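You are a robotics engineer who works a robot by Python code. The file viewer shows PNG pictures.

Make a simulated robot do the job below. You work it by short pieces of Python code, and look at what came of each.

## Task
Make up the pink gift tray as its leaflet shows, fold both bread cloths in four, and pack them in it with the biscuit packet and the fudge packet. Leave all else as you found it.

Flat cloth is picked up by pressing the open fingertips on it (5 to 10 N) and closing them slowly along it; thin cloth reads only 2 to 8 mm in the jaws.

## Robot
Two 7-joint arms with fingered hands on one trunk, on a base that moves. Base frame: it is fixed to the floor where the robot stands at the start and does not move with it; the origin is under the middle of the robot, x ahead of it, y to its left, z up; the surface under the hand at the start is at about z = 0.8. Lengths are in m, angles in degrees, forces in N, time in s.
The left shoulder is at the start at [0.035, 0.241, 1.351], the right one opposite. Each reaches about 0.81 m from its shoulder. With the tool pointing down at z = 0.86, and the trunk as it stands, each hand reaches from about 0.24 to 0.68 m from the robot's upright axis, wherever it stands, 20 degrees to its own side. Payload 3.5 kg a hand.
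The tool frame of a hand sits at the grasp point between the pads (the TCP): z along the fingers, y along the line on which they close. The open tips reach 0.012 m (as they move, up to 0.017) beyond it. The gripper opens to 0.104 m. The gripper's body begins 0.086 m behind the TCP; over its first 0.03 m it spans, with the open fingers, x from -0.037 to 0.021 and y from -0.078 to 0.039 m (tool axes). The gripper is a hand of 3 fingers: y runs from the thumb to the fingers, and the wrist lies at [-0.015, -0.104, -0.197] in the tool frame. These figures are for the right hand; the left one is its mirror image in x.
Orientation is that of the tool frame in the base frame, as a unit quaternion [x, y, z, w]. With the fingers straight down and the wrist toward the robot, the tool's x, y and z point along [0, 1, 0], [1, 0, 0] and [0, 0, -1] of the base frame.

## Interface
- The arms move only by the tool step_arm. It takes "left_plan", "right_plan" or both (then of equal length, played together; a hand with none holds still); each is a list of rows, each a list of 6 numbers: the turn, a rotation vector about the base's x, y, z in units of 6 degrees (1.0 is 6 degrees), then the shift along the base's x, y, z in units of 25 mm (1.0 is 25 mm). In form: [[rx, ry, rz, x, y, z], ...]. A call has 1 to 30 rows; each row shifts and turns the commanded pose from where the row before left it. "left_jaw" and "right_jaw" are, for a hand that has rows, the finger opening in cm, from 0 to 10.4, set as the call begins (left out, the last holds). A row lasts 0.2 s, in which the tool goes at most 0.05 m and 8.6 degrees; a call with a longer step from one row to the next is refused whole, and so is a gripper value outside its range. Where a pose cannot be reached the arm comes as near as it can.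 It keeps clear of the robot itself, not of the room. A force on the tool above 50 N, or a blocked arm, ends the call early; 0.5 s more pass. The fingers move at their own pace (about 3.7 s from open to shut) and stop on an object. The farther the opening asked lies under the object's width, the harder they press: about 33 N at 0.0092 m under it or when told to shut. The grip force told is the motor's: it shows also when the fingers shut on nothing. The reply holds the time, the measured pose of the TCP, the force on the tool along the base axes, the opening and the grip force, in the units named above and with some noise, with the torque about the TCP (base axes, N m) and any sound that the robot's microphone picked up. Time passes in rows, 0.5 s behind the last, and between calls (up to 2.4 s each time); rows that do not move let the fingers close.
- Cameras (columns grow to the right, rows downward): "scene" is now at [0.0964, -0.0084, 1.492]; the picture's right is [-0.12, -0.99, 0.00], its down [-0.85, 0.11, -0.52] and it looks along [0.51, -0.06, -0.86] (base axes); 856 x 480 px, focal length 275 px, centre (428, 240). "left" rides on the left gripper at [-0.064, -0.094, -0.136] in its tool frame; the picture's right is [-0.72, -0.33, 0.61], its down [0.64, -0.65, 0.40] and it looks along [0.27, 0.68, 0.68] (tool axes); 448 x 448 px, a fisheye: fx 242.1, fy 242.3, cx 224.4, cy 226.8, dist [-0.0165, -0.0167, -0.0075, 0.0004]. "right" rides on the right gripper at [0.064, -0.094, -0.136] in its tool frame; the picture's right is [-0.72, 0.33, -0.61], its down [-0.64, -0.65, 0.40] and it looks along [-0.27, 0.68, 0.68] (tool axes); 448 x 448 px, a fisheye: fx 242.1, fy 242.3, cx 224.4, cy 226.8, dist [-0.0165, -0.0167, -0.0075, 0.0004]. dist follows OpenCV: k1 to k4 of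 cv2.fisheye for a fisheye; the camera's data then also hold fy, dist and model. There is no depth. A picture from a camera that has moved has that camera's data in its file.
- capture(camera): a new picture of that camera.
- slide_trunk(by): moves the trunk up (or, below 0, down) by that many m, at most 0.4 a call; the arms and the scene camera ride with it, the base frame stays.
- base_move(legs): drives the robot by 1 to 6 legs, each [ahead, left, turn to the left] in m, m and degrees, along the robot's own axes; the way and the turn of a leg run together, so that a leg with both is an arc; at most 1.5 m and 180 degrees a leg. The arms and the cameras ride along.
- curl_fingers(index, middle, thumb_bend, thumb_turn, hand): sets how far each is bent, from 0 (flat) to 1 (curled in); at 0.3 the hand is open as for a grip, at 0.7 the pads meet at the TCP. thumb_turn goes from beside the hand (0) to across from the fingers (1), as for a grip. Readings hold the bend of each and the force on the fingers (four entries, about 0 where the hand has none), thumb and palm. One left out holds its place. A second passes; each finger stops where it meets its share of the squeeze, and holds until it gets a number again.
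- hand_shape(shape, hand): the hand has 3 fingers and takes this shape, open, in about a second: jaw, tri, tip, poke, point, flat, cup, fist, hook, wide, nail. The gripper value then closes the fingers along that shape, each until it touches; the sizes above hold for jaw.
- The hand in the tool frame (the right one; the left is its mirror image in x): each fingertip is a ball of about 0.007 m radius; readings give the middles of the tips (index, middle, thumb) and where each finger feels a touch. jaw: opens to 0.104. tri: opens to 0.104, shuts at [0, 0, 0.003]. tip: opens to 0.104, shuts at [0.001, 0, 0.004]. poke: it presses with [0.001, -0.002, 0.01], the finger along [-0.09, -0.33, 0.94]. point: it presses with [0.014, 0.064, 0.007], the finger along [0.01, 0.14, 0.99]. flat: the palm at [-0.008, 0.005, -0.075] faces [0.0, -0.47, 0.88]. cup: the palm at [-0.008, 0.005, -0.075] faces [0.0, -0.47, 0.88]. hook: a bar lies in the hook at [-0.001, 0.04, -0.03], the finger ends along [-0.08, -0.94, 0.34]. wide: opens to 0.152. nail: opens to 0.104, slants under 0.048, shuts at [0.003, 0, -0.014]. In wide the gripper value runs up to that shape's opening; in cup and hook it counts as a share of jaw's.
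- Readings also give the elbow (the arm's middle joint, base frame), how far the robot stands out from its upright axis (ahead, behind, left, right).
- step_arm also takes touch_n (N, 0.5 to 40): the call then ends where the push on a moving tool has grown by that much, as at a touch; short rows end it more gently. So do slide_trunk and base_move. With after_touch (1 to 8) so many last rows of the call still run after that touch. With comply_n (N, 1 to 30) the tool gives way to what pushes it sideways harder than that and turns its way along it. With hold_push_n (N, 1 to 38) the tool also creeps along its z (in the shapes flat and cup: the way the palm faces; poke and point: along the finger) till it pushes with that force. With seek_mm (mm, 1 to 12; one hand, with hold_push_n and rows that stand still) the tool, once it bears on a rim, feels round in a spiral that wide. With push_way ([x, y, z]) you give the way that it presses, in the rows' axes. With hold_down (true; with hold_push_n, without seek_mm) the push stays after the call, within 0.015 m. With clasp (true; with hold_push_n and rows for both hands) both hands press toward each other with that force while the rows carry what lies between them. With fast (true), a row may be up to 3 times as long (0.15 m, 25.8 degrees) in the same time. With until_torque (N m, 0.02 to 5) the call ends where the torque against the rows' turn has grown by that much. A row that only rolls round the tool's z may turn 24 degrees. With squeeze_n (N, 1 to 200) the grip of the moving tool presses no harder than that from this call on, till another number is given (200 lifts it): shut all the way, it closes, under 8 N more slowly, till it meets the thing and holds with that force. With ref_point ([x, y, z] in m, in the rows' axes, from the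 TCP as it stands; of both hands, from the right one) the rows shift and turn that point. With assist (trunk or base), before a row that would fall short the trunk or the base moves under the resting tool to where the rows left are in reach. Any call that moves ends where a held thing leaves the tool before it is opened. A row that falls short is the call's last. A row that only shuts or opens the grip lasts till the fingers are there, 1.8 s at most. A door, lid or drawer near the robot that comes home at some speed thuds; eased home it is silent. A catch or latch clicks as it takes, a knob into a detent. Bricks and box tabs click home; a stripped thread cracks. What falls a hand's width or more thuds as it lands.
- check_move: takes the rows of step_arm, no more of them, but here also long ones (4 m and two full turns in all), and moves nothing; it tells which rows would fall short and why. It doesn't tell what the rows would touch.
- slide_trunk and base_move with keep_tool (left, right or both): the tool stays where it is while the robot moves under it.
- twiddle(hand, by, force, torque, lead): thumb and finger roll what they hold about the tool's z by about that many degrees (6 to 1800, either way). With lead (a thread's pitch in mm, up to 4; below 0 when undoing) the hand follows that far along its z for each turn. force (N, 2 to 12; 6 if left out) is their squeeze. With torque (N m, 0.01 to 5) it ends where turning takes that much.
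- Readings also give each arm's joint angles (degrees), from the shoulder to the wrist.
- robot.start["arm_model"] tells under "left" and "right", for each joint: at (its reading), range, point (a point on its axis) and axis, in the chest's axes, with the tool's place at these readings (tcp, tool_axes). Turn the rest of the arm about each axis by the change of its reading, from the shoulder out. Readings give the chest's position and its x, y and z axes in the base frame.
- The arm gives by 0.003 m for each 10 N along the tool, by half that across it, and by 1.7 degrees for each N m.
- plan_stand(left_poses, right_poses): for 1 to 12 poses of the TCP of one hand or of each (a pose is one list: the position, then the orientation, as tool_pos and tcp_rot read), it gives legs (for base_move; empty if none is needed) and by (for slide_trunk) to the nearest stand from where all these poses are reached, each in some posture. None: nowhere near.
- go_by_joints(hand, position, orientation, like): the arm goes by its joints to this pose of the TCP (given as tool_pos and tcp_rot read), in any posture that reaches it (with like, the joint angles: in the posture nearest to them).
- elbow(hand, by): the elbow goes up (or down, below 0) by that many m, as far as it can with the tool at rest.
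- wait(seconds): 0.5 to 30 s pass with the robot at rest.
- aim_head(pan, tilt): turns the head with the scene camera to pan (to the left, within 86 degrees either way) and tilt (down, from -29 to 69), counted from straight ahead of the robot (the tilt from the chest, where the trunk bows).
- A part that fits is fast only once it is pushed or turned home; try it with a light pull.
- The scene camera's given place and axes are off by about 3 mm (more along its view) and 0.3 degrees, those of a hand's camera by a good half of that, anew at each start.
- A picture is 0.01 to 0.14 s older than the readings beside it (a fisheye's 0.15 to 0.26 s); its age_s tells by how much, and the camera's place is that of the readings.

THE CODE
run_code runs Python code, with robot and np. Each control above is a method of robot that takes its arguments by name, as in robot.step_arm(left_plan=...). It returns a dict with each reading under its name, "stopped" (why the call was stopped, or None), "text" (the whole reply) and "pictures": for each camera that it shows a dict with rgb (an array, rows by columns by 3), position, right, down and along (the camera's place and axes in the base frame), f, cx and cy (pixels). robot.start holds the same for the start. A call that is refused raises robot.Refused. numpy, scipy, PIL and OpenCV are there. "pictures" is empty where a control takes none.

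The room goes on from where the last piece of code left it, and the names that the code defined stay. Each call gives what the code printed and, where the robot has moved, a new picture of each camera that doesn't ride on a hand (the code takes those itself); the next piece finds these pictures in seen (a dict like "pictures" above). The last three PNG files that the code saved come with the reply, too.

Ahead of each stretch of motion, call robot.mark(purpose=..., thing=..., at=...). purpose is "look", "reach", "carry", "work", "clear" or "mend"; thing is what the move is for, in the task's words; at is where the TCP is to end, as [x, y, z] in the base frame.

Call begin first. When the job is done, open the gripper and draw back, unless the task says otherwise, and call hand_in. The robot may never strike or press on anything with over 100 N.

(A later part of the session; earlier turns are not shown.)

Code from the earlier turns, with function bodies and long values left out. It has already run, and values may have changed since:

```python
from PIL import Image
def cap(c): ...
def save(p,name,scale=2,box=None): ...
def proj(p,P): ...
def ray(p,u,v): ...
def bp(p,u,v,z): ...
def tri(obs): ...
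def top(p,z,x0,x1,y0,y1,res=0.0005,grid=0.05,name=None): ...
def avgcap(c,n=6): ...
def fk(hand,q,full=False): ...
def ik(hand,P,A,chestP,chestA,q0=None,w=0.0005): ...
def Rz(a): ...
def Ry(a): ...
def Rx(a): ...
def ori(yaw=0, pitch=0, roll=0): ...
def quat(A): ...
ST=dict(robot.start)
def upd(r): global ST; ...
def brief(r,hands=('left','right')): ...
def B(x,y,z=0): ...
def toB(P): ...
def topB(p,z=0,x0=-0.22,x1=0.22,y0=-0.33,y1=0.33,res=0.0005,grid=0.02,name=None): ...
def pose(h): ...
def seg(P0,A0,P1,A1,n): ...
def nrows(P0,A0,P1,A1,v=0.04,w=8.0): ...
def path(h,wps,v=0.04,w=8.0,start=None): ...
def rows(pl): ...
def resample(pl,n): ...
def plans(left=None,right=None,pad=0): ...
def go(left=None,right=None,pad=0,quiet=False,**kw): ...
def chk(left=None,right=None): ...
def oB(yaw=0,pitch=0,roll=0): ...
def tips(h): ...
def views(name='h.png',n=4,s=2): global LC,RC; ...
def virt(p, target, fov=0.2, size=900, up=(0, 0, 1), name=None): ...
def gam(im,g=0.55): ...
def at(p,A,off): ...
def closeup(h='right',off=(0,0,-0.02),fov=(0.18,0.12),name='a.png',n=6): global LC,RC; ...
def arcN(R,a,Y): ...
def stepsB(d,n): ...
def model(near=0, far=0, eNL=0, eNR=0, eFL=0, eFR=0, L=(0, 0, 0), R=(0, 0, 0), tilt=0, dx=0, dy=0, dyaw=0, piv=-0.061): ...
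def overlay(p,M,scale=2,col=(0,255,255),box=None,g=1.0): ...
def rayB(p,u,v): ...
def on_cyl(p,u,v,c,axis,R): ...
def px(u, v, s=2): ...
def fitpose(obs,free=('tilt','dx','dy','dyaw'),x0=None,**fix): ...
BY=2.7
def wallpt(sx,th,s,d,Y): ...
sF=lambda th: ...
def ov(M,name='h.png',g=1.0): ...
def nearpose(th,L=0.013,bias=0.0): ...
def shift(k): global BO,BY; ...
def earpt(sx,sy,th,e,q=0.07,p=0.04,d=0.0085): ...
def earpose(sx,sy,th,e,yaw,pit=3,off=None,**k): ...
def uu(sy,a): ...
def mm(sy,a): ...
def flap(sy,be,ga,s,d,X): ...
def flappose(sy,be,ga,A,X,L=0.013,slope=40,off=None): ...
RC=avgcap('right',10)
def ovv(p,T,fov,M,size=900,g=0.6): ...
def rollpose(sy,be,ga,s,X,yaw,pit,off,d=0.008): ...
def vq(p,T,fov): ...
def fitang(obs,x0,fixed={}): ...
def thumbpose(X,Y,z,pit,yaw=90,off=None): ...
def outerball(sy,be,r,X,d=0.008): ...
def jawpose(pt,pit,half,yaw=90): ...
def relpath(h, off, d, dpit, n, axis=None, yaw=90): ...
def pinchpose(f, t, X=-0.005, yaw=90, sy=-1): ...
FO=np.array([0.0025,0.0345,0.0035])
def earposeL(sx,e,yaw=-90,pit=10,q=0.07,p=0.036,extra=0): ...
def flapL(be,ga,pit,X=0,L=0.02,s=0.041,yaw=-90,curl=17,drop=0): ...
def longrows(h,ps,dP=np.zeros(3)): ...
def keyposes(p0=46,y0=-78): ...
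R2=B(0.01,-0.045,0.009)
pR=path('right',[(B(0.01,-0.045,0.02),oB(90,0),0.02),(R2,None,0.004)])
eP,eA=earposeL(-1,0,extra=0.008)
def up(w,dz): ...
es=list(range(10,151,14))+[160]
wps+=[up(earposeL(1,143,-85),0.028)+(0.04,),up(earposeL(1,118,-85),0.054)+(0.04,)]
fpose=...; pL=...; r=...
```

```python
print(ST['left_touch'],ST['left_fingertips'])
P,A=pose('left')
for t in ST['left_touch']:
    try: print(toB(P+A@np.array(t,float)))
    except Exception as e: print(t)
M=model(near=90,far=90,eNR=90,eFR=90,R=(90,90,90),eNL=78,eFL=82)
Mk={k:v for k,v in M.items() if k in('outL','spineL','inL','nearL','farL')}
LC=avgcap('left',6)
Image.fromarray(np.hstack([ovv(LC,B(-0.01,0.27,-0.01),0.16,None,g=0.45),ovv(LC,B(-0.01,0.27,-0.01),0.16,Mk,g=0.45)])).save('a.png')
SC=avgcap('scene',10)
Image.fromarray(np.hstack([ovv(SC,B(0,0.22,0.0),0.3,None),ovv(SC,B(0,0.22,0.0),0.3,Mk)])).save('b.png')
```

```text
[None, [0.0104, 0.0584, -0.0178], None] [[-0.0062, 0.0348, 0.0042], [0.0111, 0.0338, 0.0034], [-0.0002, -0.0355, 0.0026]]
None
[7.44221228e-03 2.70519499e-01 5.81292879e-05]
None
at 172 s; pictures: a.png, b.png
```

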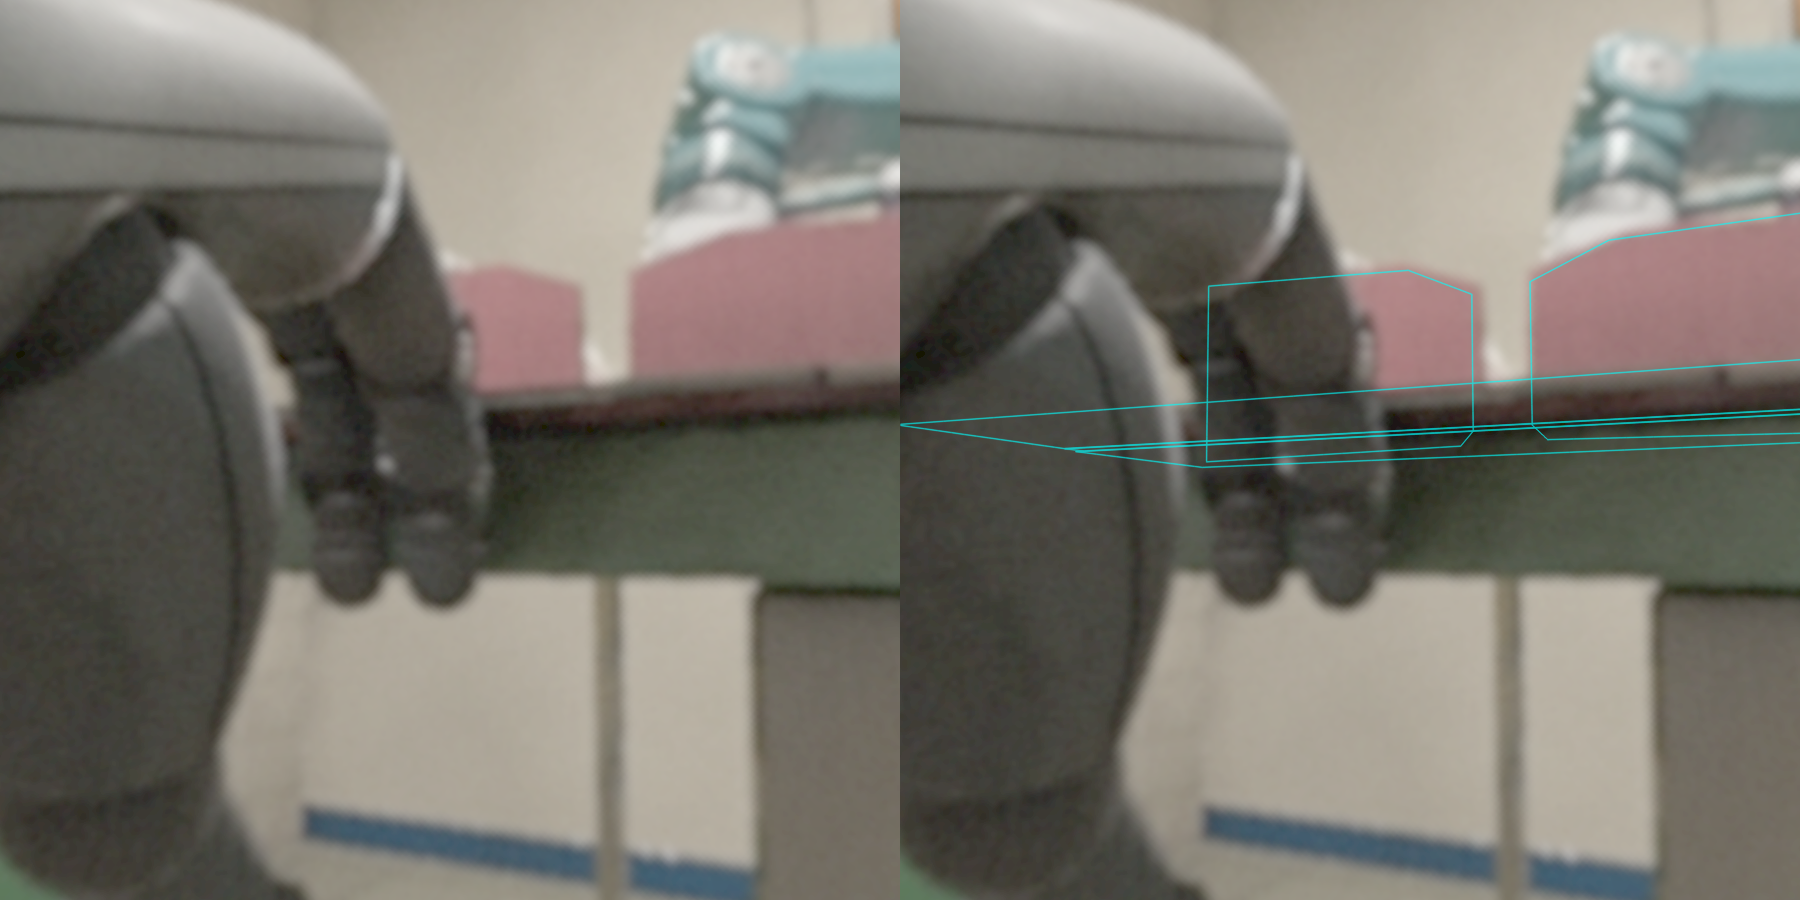

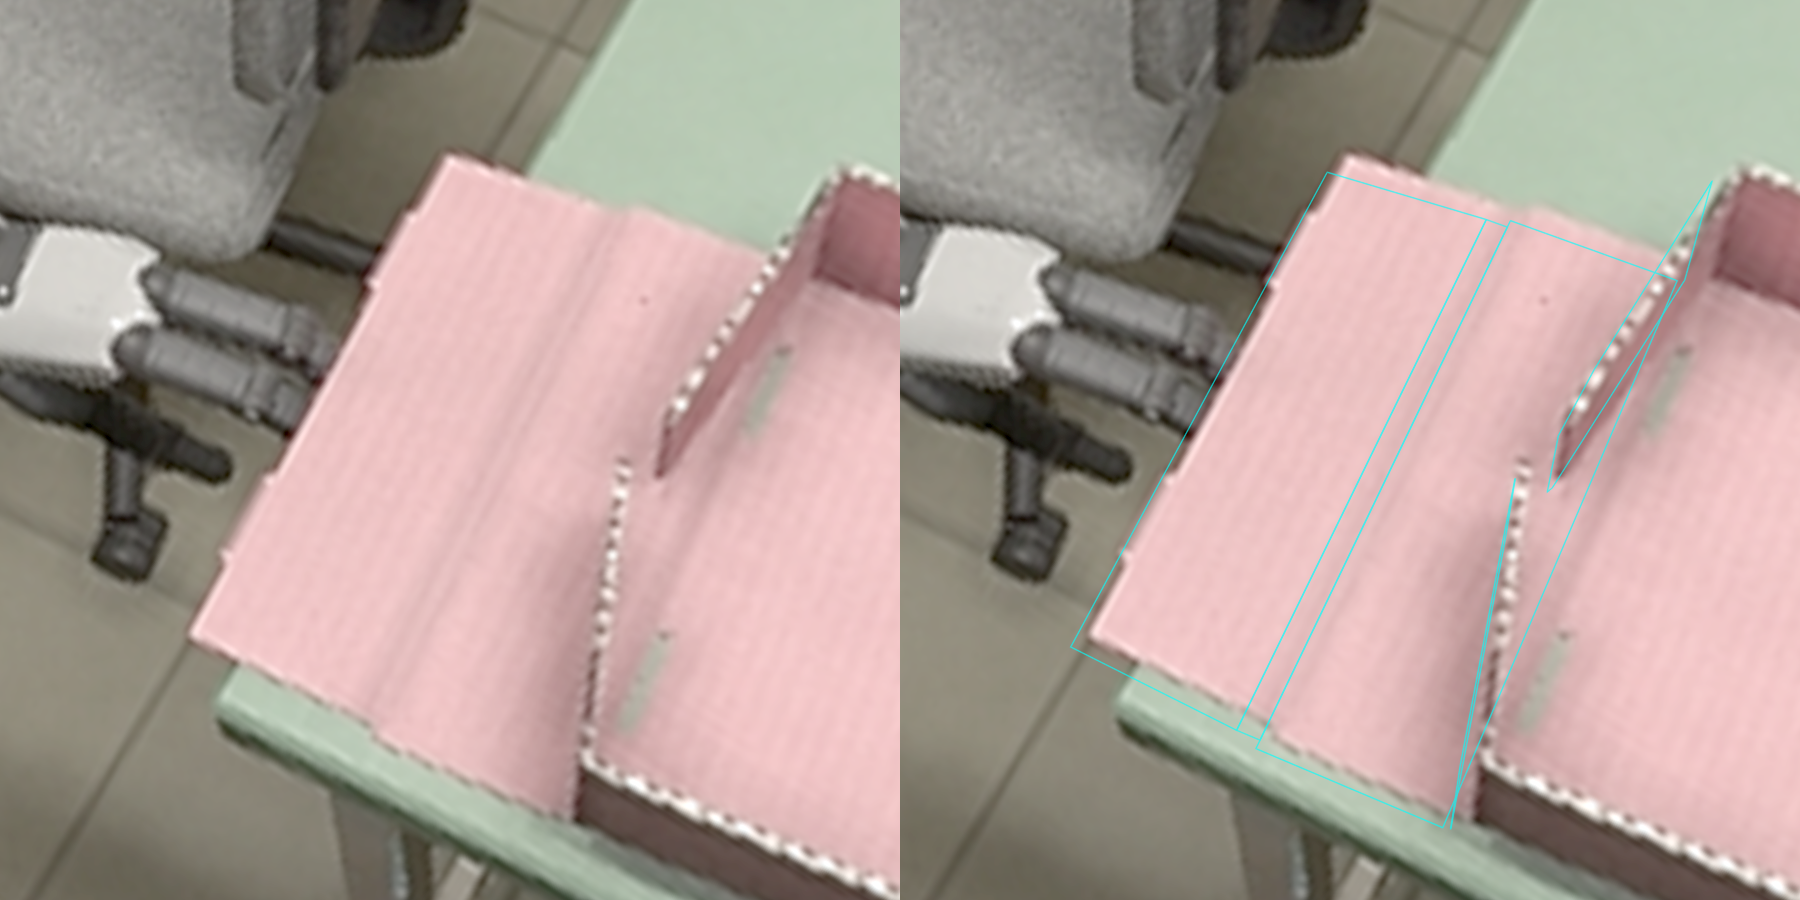

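```python
KO=np.array([0.0025,0.051,-0.014])
def ph1(be,ga,pit,yaw,L=0.011,X=0,drop=0):
    A=oB(yaw,pit);a=np.radians(pit-12);k=np.array([0,np.sin(a),np.cos(a)]);b=np.array([0,-np.cos(a),np.sin(a)])
    K=toB(flap(1,be,ga,0.060,0.001,X))-L*k-0.0085*b
    return at(B(*K)-np.array([0,0,drop]),A,KO),A
def ph3(be,ga,pit,yaw=-90,s=0.041,X=0,d=0.0085,fo=None):
    A=oB(yaw,pit);fo=FO if fo is None else fo
    P=at(flap(1,be,ga,s,d,X),A,fo);n=Rz(BY)@mm(1,be+ga)
    dK=(P+A@KO-flap(1,be,ga,0,0,X))@n
    if dK<0.0095 and be+ga<120: P=P+n*(0.0095-dK)
    return P,A
print(toB(pose('left')[0]+pose('left')[1]@KO))
w1=[ph1(0,0,48,-80,drop=0.002),ph1(6,7,48,-80),ph1(14,15,48,-80),ph1(23,22,47,-81),ph1(32,27,46,-82)]
w2=[ph3(42,30,44,-84,s=0.029),ph3(55,32,42,-86,s=0.034),ph3(70,33,38,-88,s=0.038),ph3(85,34,34,s=0.041),ph3(90,50,26),ph3(90,70,18),ph3(90,90,10),ph3(90,110,3)]
for P,A in w1+w2: print(toB(P+A@KO).round(3),toB(P+A@FO).round(3),toB(P+A@np.array([0,-0.0353,0.003])).round(3))
pL=path('left',[w1[0]+(0.008,)]+[w+(0.016,) for w in w1[1:]])
robot.mark(purpose='work',thing='left end wall of the pink gift tray',at=w1[-1][0].tolist())
r=chk(pL)
if 'every row' in r['text']:
    r=go(pL,touch_n=None) if False else go(pL)
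    print(tips('left'),ST['left_touch'])
    views()
```

```text
[-0.00069762  0.27155422 -0.00795951]
[ 0.     0.273 -0.017] [ 0.     0.271 -0.041] [-0.01   0.317 -0.092]
[-0.     0.272  0.006] [ 0.     0.27  -0.017] [-0.01   0.316 -0.069]
[0.    0.264 0.032] [0.    0.262 0.008] [-0.01   0.308 -0.043]
[0.    0.25  0.057] [0.    0.249 0.033] [-0.01   0.296 -0.018]
[-0.     0.234  0.076] [0.    0.233 0.052] [-0.009  0.281  0.002]
[-0.     0.218  0.095] [0.    0.218 0.071] [-0.008  0.268  0.023]
[0.    0.193 0.116] [-0.     0.194  0.092] [-0.006  0.246  0.046]
[0.    0.162 0.13 ] [0.    0.164 0.106] [-0.004  0.219  0.063]
[0.    0.13  0.134] [0.    0.134 0.11 ] [-0.002  0.192  0.071]
[0.    0.106 0.126] [-0.     0.113  0.103] [-0.003  0.176  0.072]
[-0.     0.092  0.113] [-0.     0.102  0.091] [-0.003  0.169  0.07 ]
[-0.     0.083  0.097] [-0.     0.096  0.077] [-0.003  0.165  0.065]
[-0.     0.079  0.079] [-0.     0.095  0.061] [-0.003  0.164  0.058]
every row is in reach
left fingertips at the last pose, as now bent (base frame): [[0.449, 0.079, 0.854], [0.465, 0.084, 0.853], [0.441, 0.129, 0.803]]
t 174.5 stopped: None
  left pos [0.4472, 0.1071, 0.8304] F [2.7, 1.3, -5.0] T [-0.46, 0.14, -0.22] open 0.0545 grip 0.1 ff [0.0, 2.6, 0.0, 0.1, 0.0, 0.0]
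[[-0.0081  0.2309  0.0511]
 [ 0.0089  0.2346  0.0491]
 [-0.0092  0.2812  0.0015]] [None, [0.0097, 0.0578, -0.0186], None]
at 174 s; pictures: scene, h.png
```

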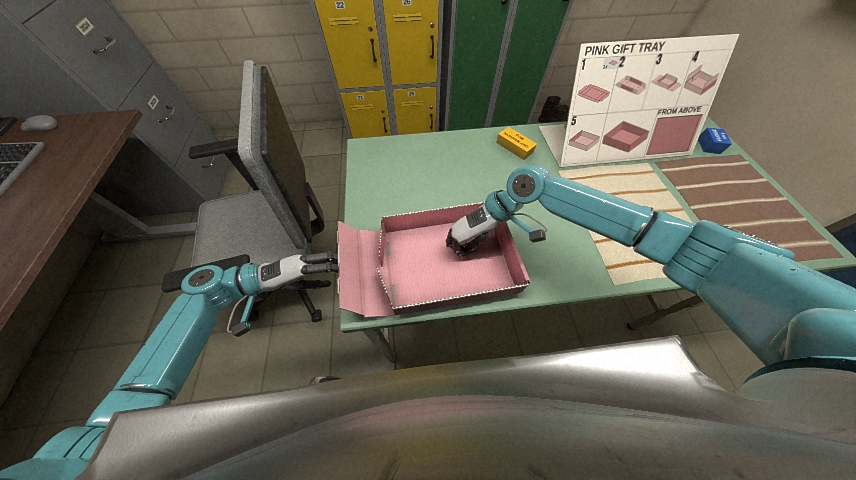

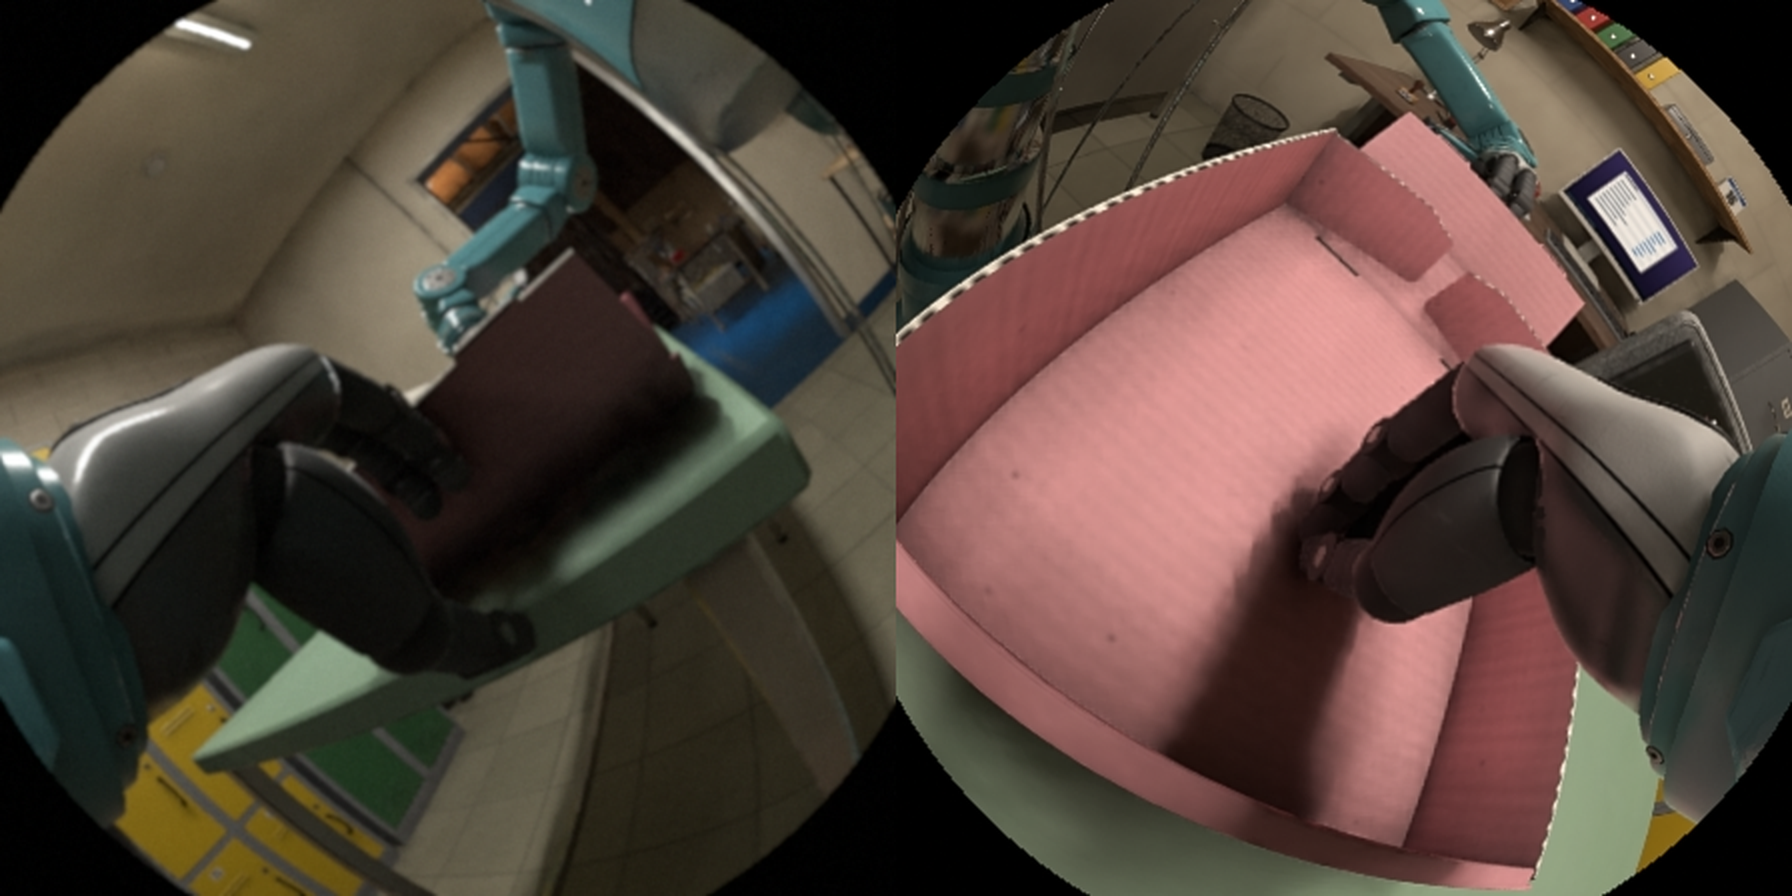

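```python
FX=dict(near=90,far=90,eNR=90,eFR=90,R=(90,90,90),eNL=78,eFL=82)
M=fitang([px(1411,113)+('inL',2),px(1583,304)+('inL',1),px(572,250)+('inL',2)],dict(Lb=30,Lg=25),FX)
Mk={k:v for k,v in M.items() if k in('outL','spineL','inL','nearL','farL')}
Image.fromarray(np.hstack([overlay(LC,Mk,2,g=0.6),overlay(RC,Mk,2,g=0.7)])).save('a.png')
P,A=pose('left');print(toB(P+A@np.array(ST['left_touch'][1])),M['inL'].round(3))
```

```text
{'Lb': 26.2, 'Lg': 31.3} res [ 1  0  1 -1 -1  2]
[0.00769348 0.23361184 0.08340976] [[ 0.104  0.205  0.033]
 [ 0.1    0.237  0.084]
 [-0.1    0.237  0.084]
 [-0.104  0.205  0.033]]
at 174 s; pictures: a.png
```

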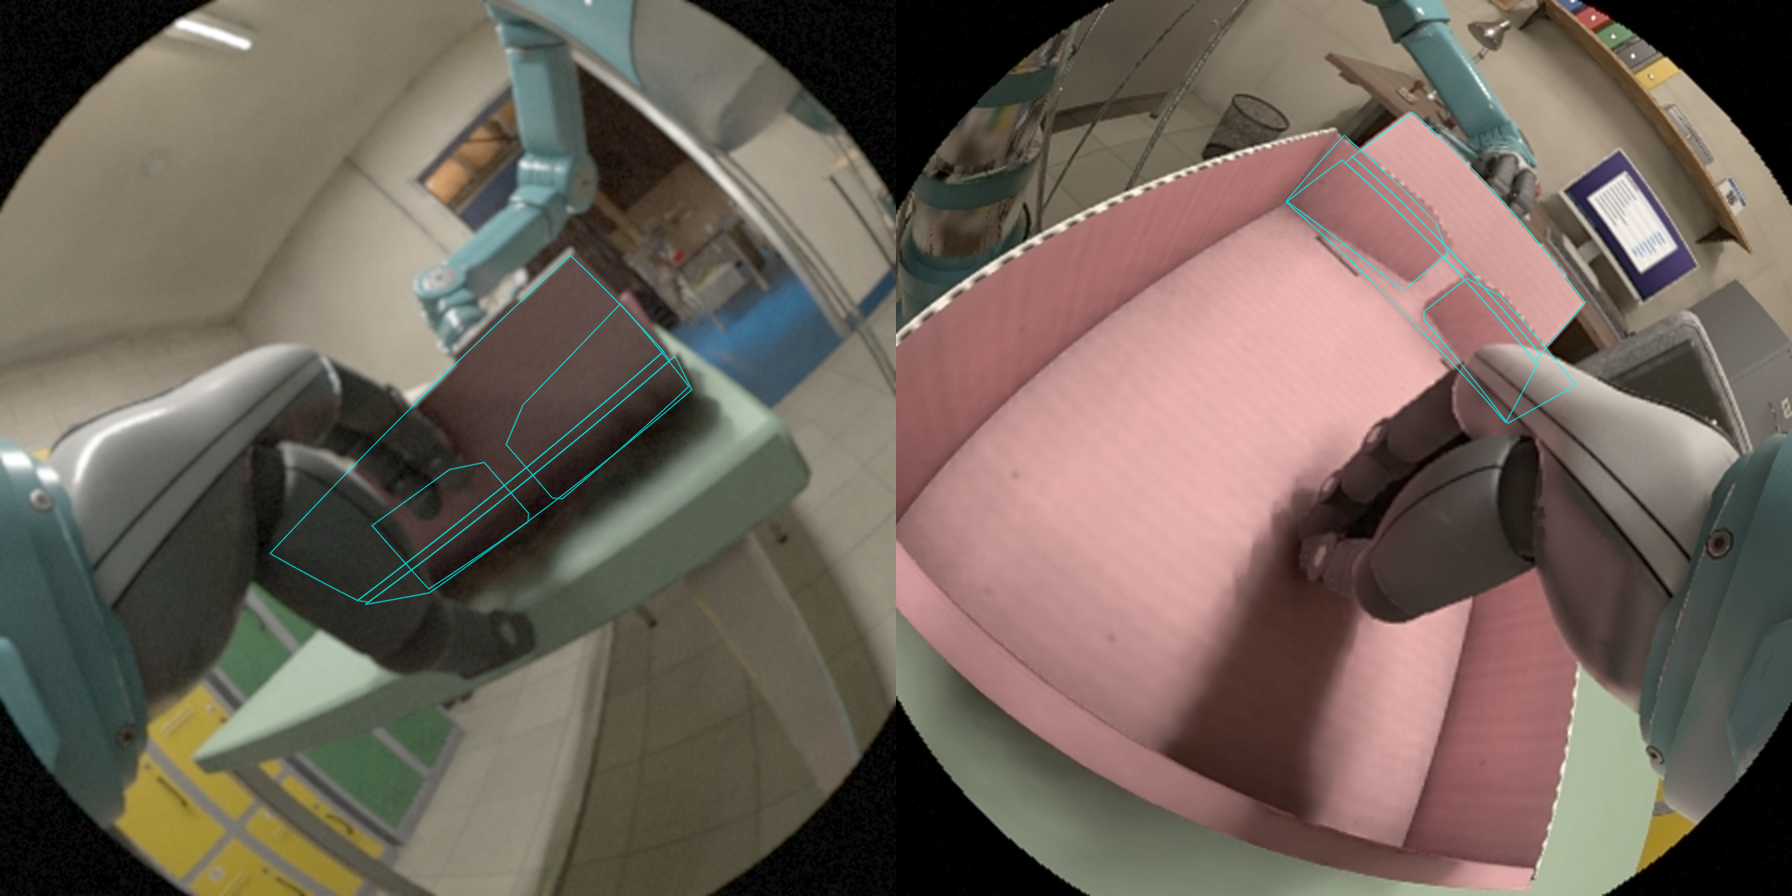

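```python
wa=[ph3(38,34,44,-84,s=0.029),ph3(52,38,42,-86,s=0.034),ph3(66,40,38,-88,s=0.038),ph3(80,41,34,s=0.041),ph3(89,46,28),ph3(90,62,21)]
pL=path('left',[w+(0.016,) for w in wa])
robot.mark(purpose='work',thing='left end wall of the pink gift tray',at=wa[-1][0].tolist())
r=chk(pL)
if 'every row' in r['text']:
    r=go(pL);brief(r,['right'])
    print(tips('left'),ST['left_touch'])
    views()
```

```text
every row is in reach
left fingertips at the last pose, as now bent (base frame): [[0.464, -0.046, 0.898], [0.48, -0.042, 0.897], [0.461, 0.021, 0.874]]
t 177.3 stopped: None
  left pos [0.4652, -0.0107, 0.8888] F [-0.1, 2.5, -0.7] T [0.02, 0.09, -0.08] open 0.0557 grip 0.0 ff [0.0, 0.1, 0.0, 0.1, 2.7, 0.0]
t 177.3 stopped: None
  right pos [0.5031, -0.1915, 0.8128] F [0.3, -3.9, 22.9] T [-0.12, 0.16, 0.01] open 0.0058 grip 9.5 ff [15.9, 0.0, 0.0, 0.0, 22.8, 0.0]
[[-0.0088  0.1067  0.096 ]
 [ 0.0087  0.1055  0.0963]
 [-0.0023  0.1726  0.071 ]] [None, None, [0.0008, -0.0335, 0.0087]]
at 177 s; pictures: scene, h.png
```

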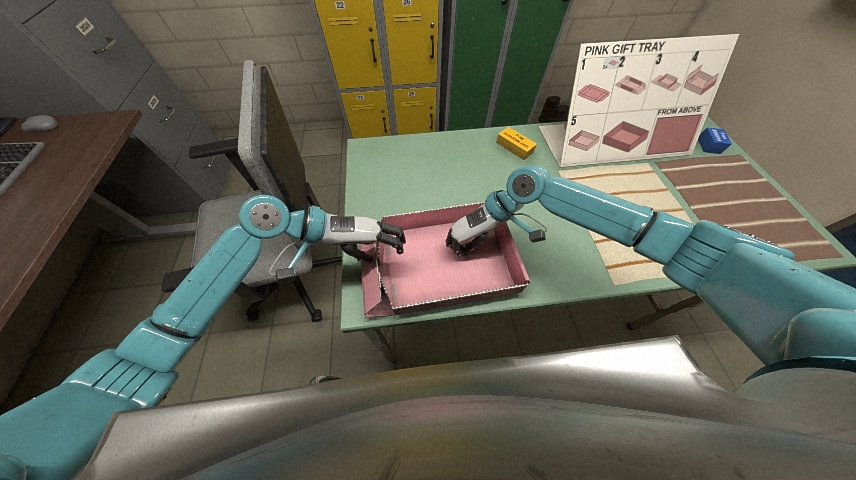

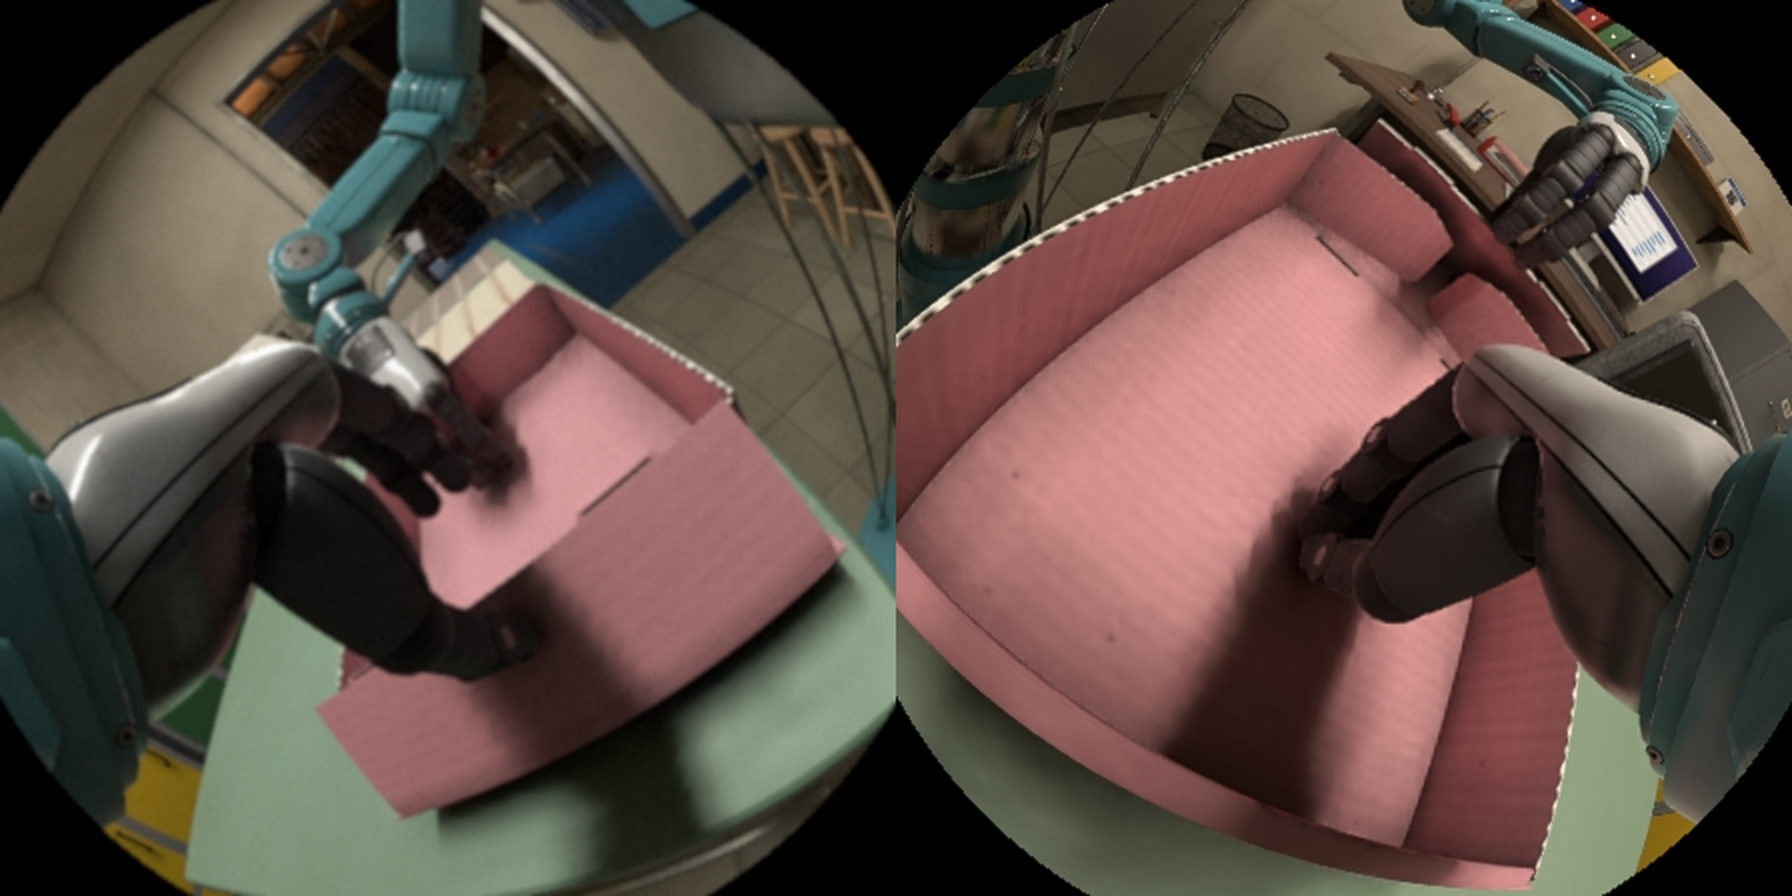

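```python
M=fitang([px(1378,121)+('inL',2),px(1586,349)+('inL',1),px(728,403)+('inL',2),px(318,711)+('inL',1),px(845,549)+('outL',2),px(403,818)+('outL',1)],dict(Lb=35,L1=40,L2=40),FX)
Mk={k:v for k,v in M.items() if k in('outL','spineL','inL','nearL','farL','near','far')}
RC=avgcap('right',8);SC=avgcap('scene',10)
Image.fromarray(np.hstack([ovv(RC,B(0,0.15,0.03),0.3,None),ovv(RC,B(0,0.15,0.03),0.3,Mk)])).save('a.png')
Image.fromarray(np.hstack([ovv(SC,B(0,0.15,0.03),0.3,None),ovv(SC,B(0,0.15,0.03),0.3,Mk)])).save('b.png')
print(M['inL'].round(3))
```

```text
{'Lb': 23.5, 'L1': 71.8, 'L2': 35.5} res [ 1  0  1  1 -3  4 -1  0 -2  2 -2  1]
[[ 0.104  0.199  0.033]
 [ 0.1    0.16   0.078]
 [-0.1    0.16   0.078]
 [-0.104  0.199  0.033]]
at 177 s; pictures: a.png, b.png
```

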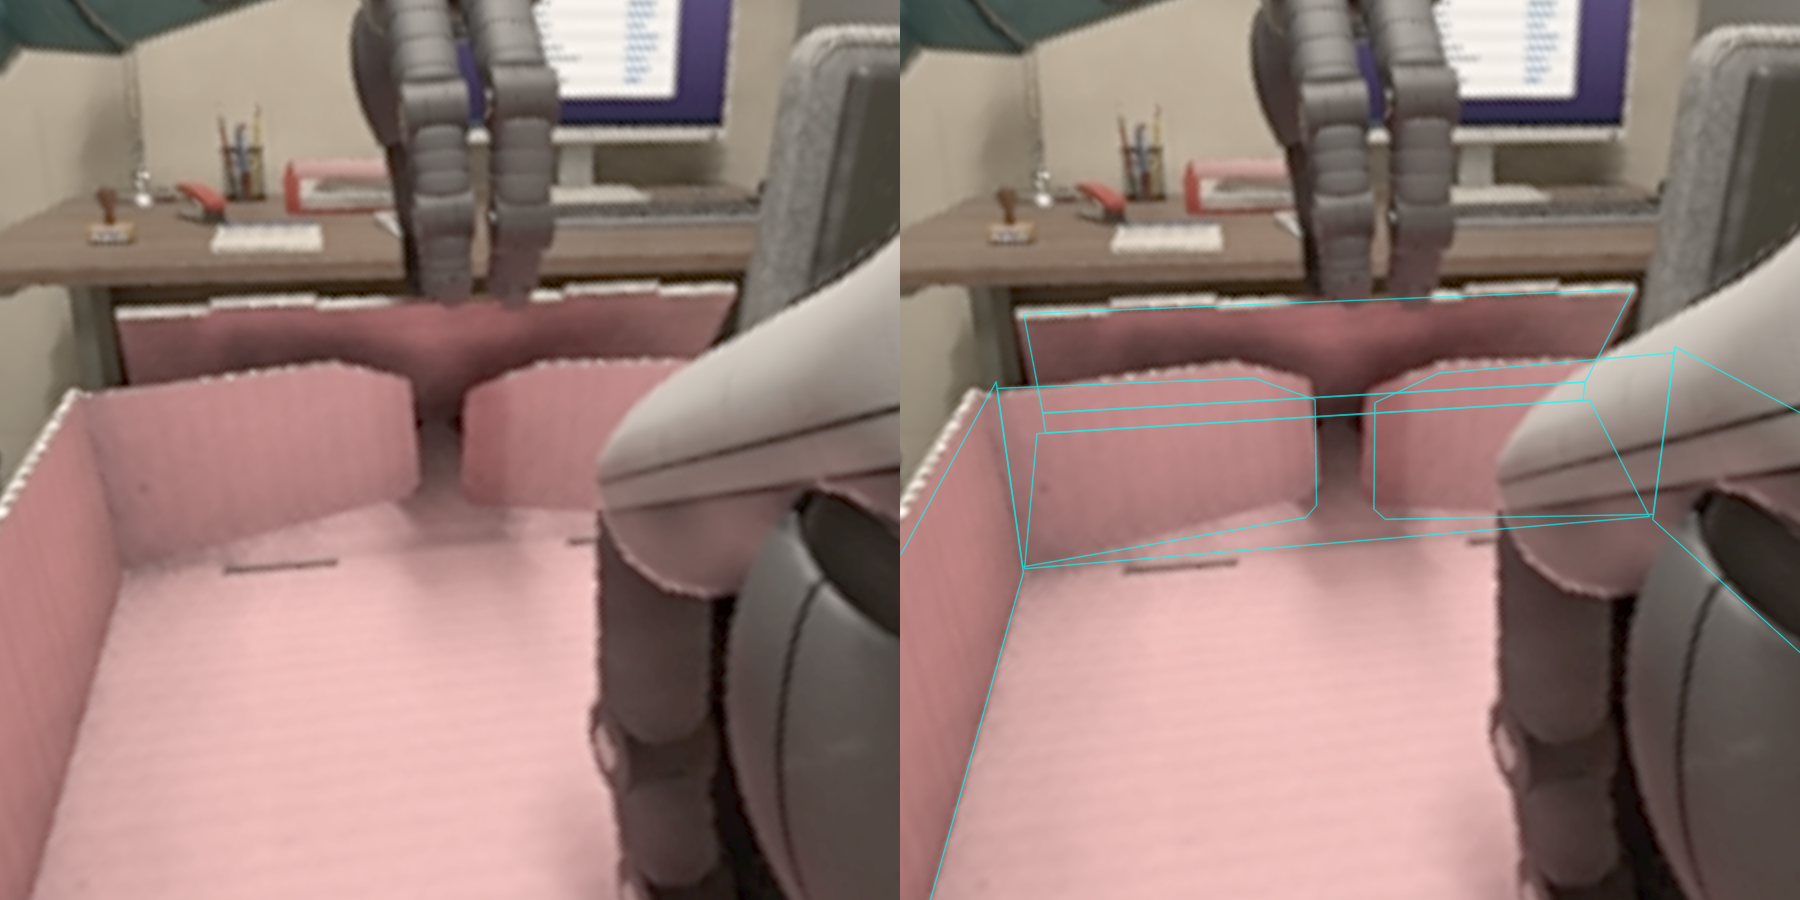

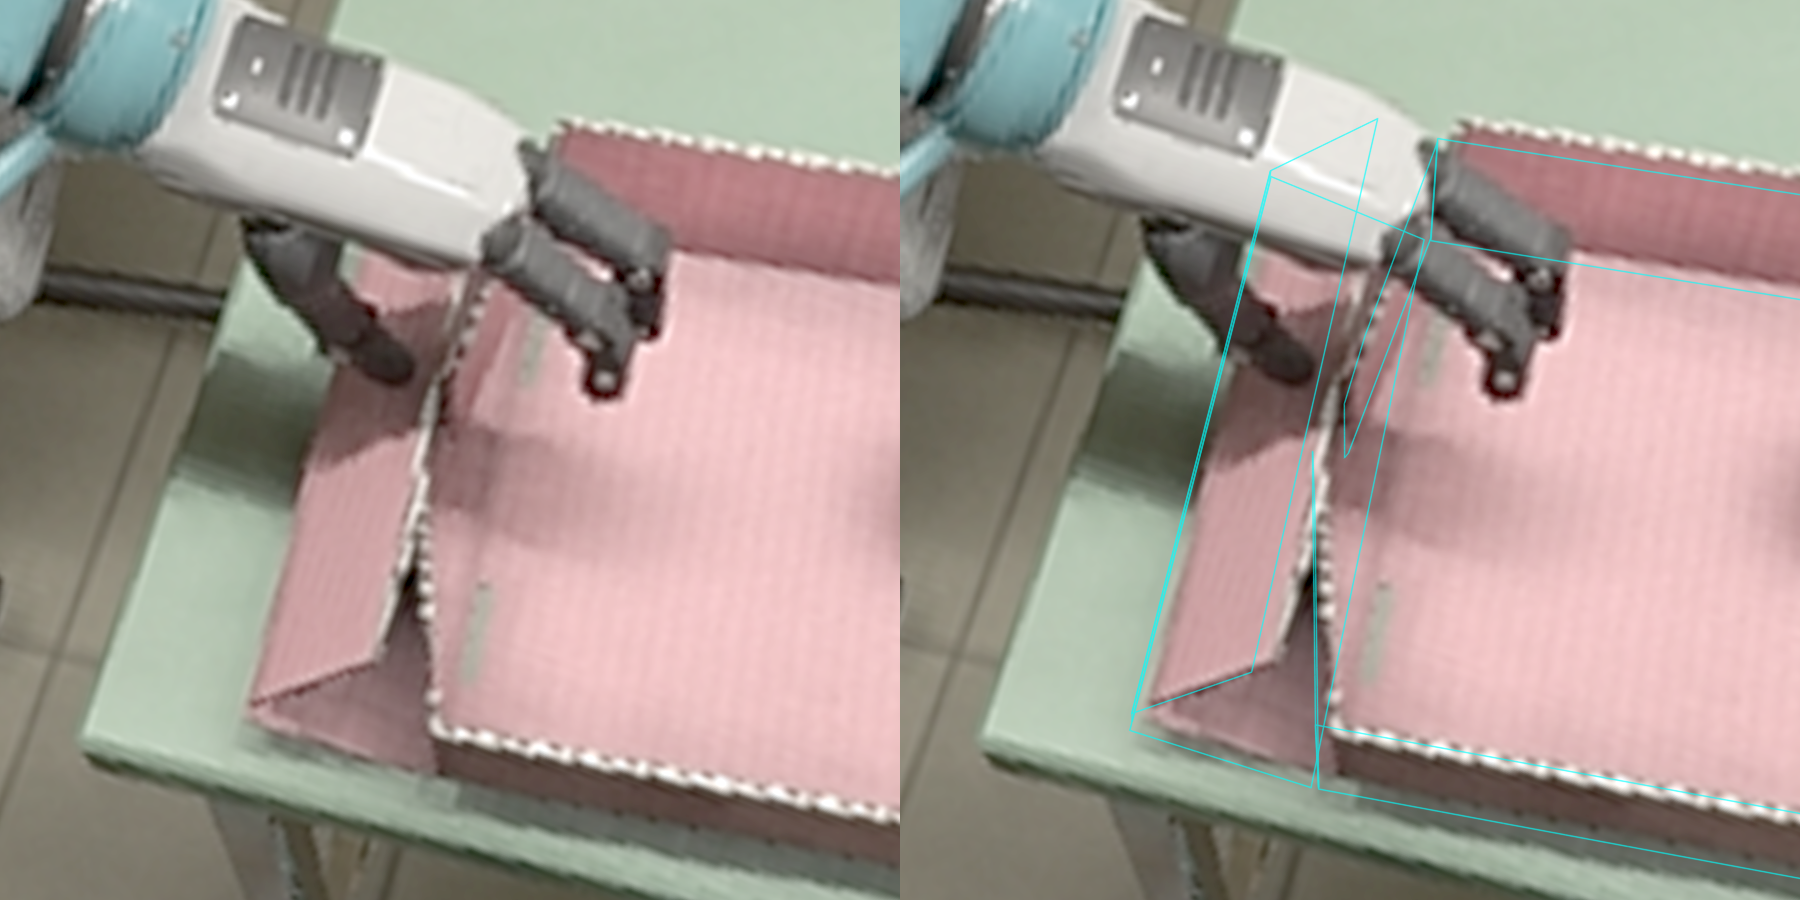

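```python
TO=np.array([0,-0.0353,0.003])
def tpose(X,Y,z,pit,yaw=-90,off=None): A=oB(yaw,pit);return at(B(X,Y,z),A,TO if off is None else off),A
wb=[tpose(-0.002,0.192,0.074,32)+(0.02,),tpose(-0.002,0.235,0.070,44,-88)+(0.025,),tpose(-0.003,0.288,0.055,52,-86)+(0.028,),fpose(0,0.268,0.075,54,-85)+(0.022,)]
pL=path('left',wb)
robot.mark(purpose='mend',thing='left end wall of the pink gift tray',at=wb[-1][0].tolist())
r=chk(pL)
if 'every row' in r['text']:
    r=go(pL,left_jaw=4.9);brief(r,['right'])
    print(tips('left'),ST['left_fingertips'])
    views()
```

```text
every row is in reach
left fingertips at the last pose, as now bent (base frame): [[0.444, 0.115, 0.876], [0.46, 0.118, 0.877], [0.442, 0.157, 0.82]]
t 179.5 stopped: None
  left pos [0.444, 0.1383, 0.8513] F [2.3, -1.1, -2.5] T [-0.32, 0.04, -0.34] open 0.0487 grip 0.2 ff [0.1, 0.1, 0.0, 0.1, 0.0, 0.0]
t 179.5 stopped: None
  right pos [0.5031, -0.1915, 0.8128] F [-0.3, -2.9, 22.7] T [-0.07, 0.11, -0.03] open 0.0058 grip 9.9 ff [16.9, 0.1, 0.0, 0.0, 21.5, 0.0]
[[-0.0091  0.2684  0.0728]
 [ 0.008   0.269   0.0735]
 [-0.0061  0.3067  0.0209]] [[-0.006, 0.031, 0.0039], [0.0111, 0.0321, 0.0042], [0.0004, -0.0332, 0.0032]]
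at 180 s; pictures: scene, h.png
```

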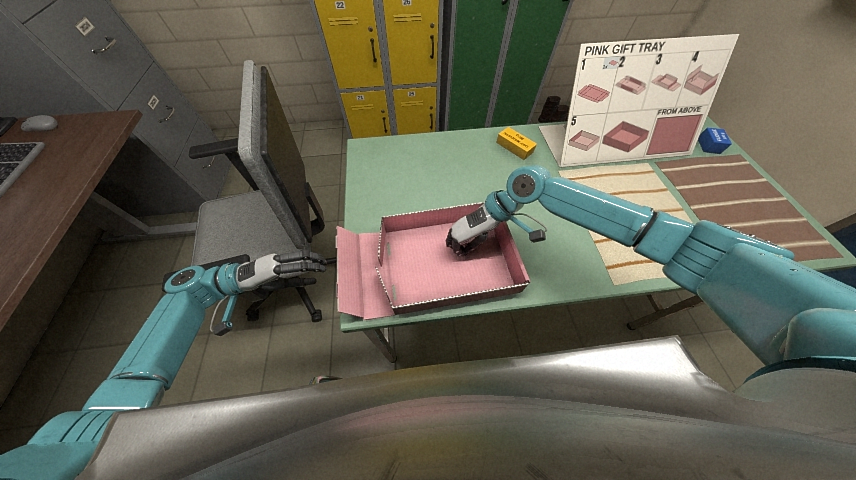

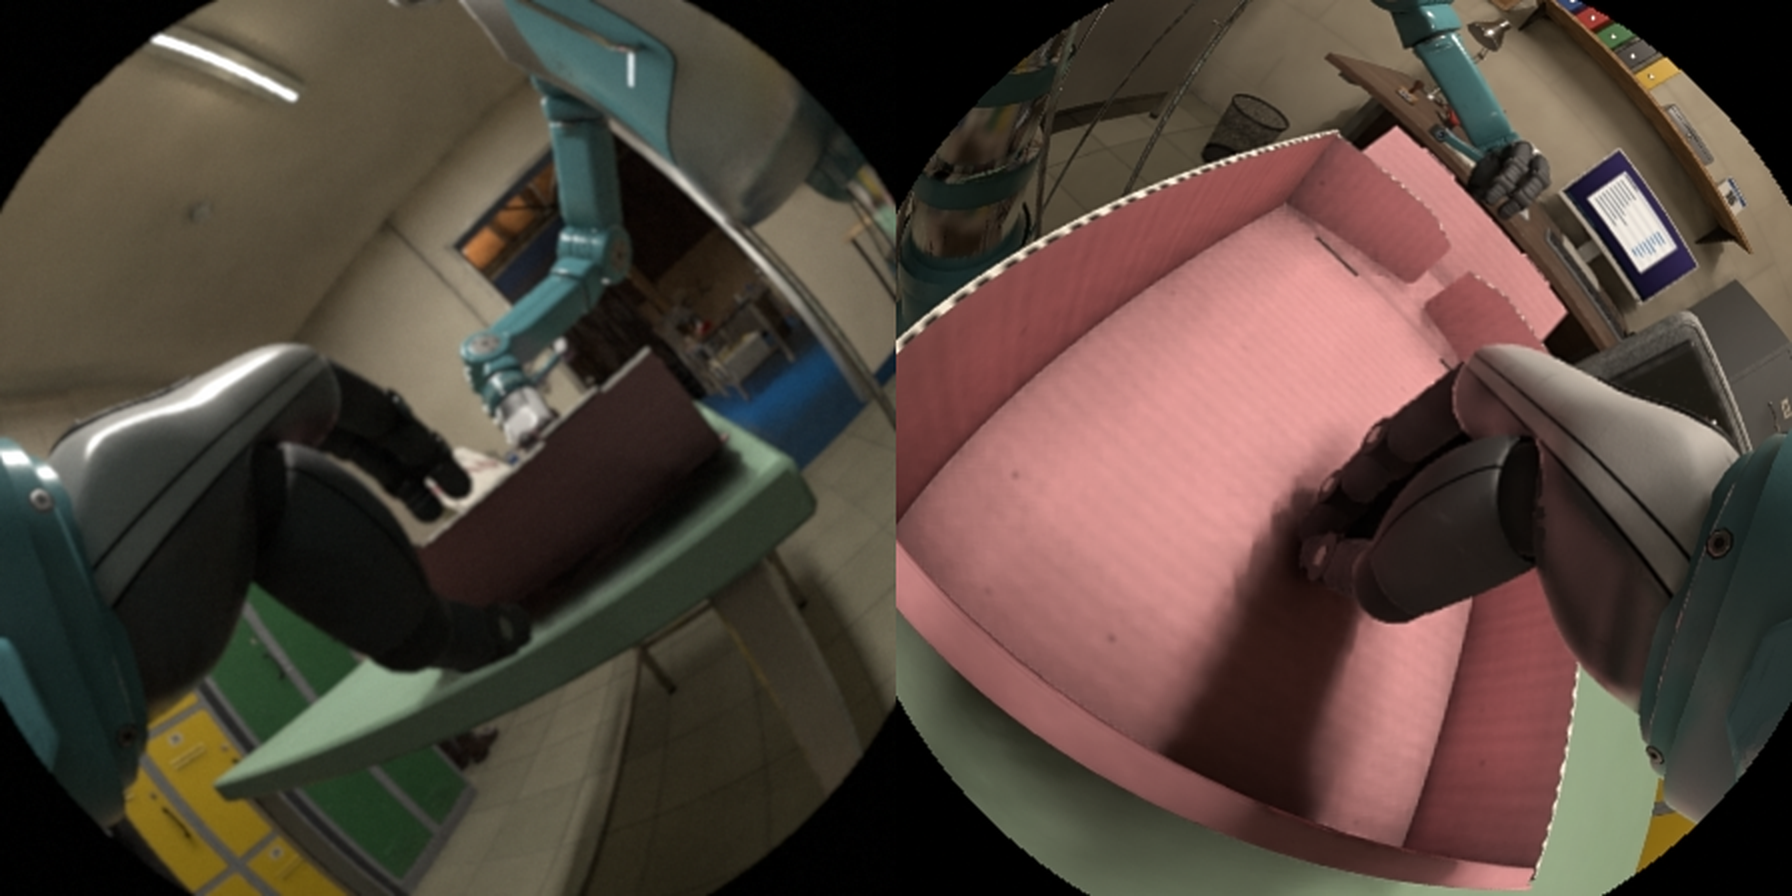

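```python
M=fitang([px(1397,127)+('inL',2),px(1566,314)+('inL',1),px(648,348)+('inL',2),px(729,438)+('outL',2)],dict(Lb=8,Lg=50),FX)
Mk={k:v for k,v in M.items() if k in('outL','spineL','inL','nearL','farL','near','far')}
RC=avgcap('right',8);SC=avgcap('scene',10)
Image.fromarray(np.hstack([ovv(RC,B(0,0.15,0.03),0.3,None),ovv(RC,B(0,0.15,0.03),0.3,Mk)])).save('a.png')
print(M['inL'].round(3))
```

```text
{'Lb': 6.3, 'Lg': 56.4} res [ 0  0  0 -1 -2  2 -2  1]
[[ 0.104  0.211  0.011]
 [ 0.1    0.239  0.065]
 [-0.1    0.239  0.065]
 [-0.104  0.211  0.011]]
at 180 s; pictures: a.png
```

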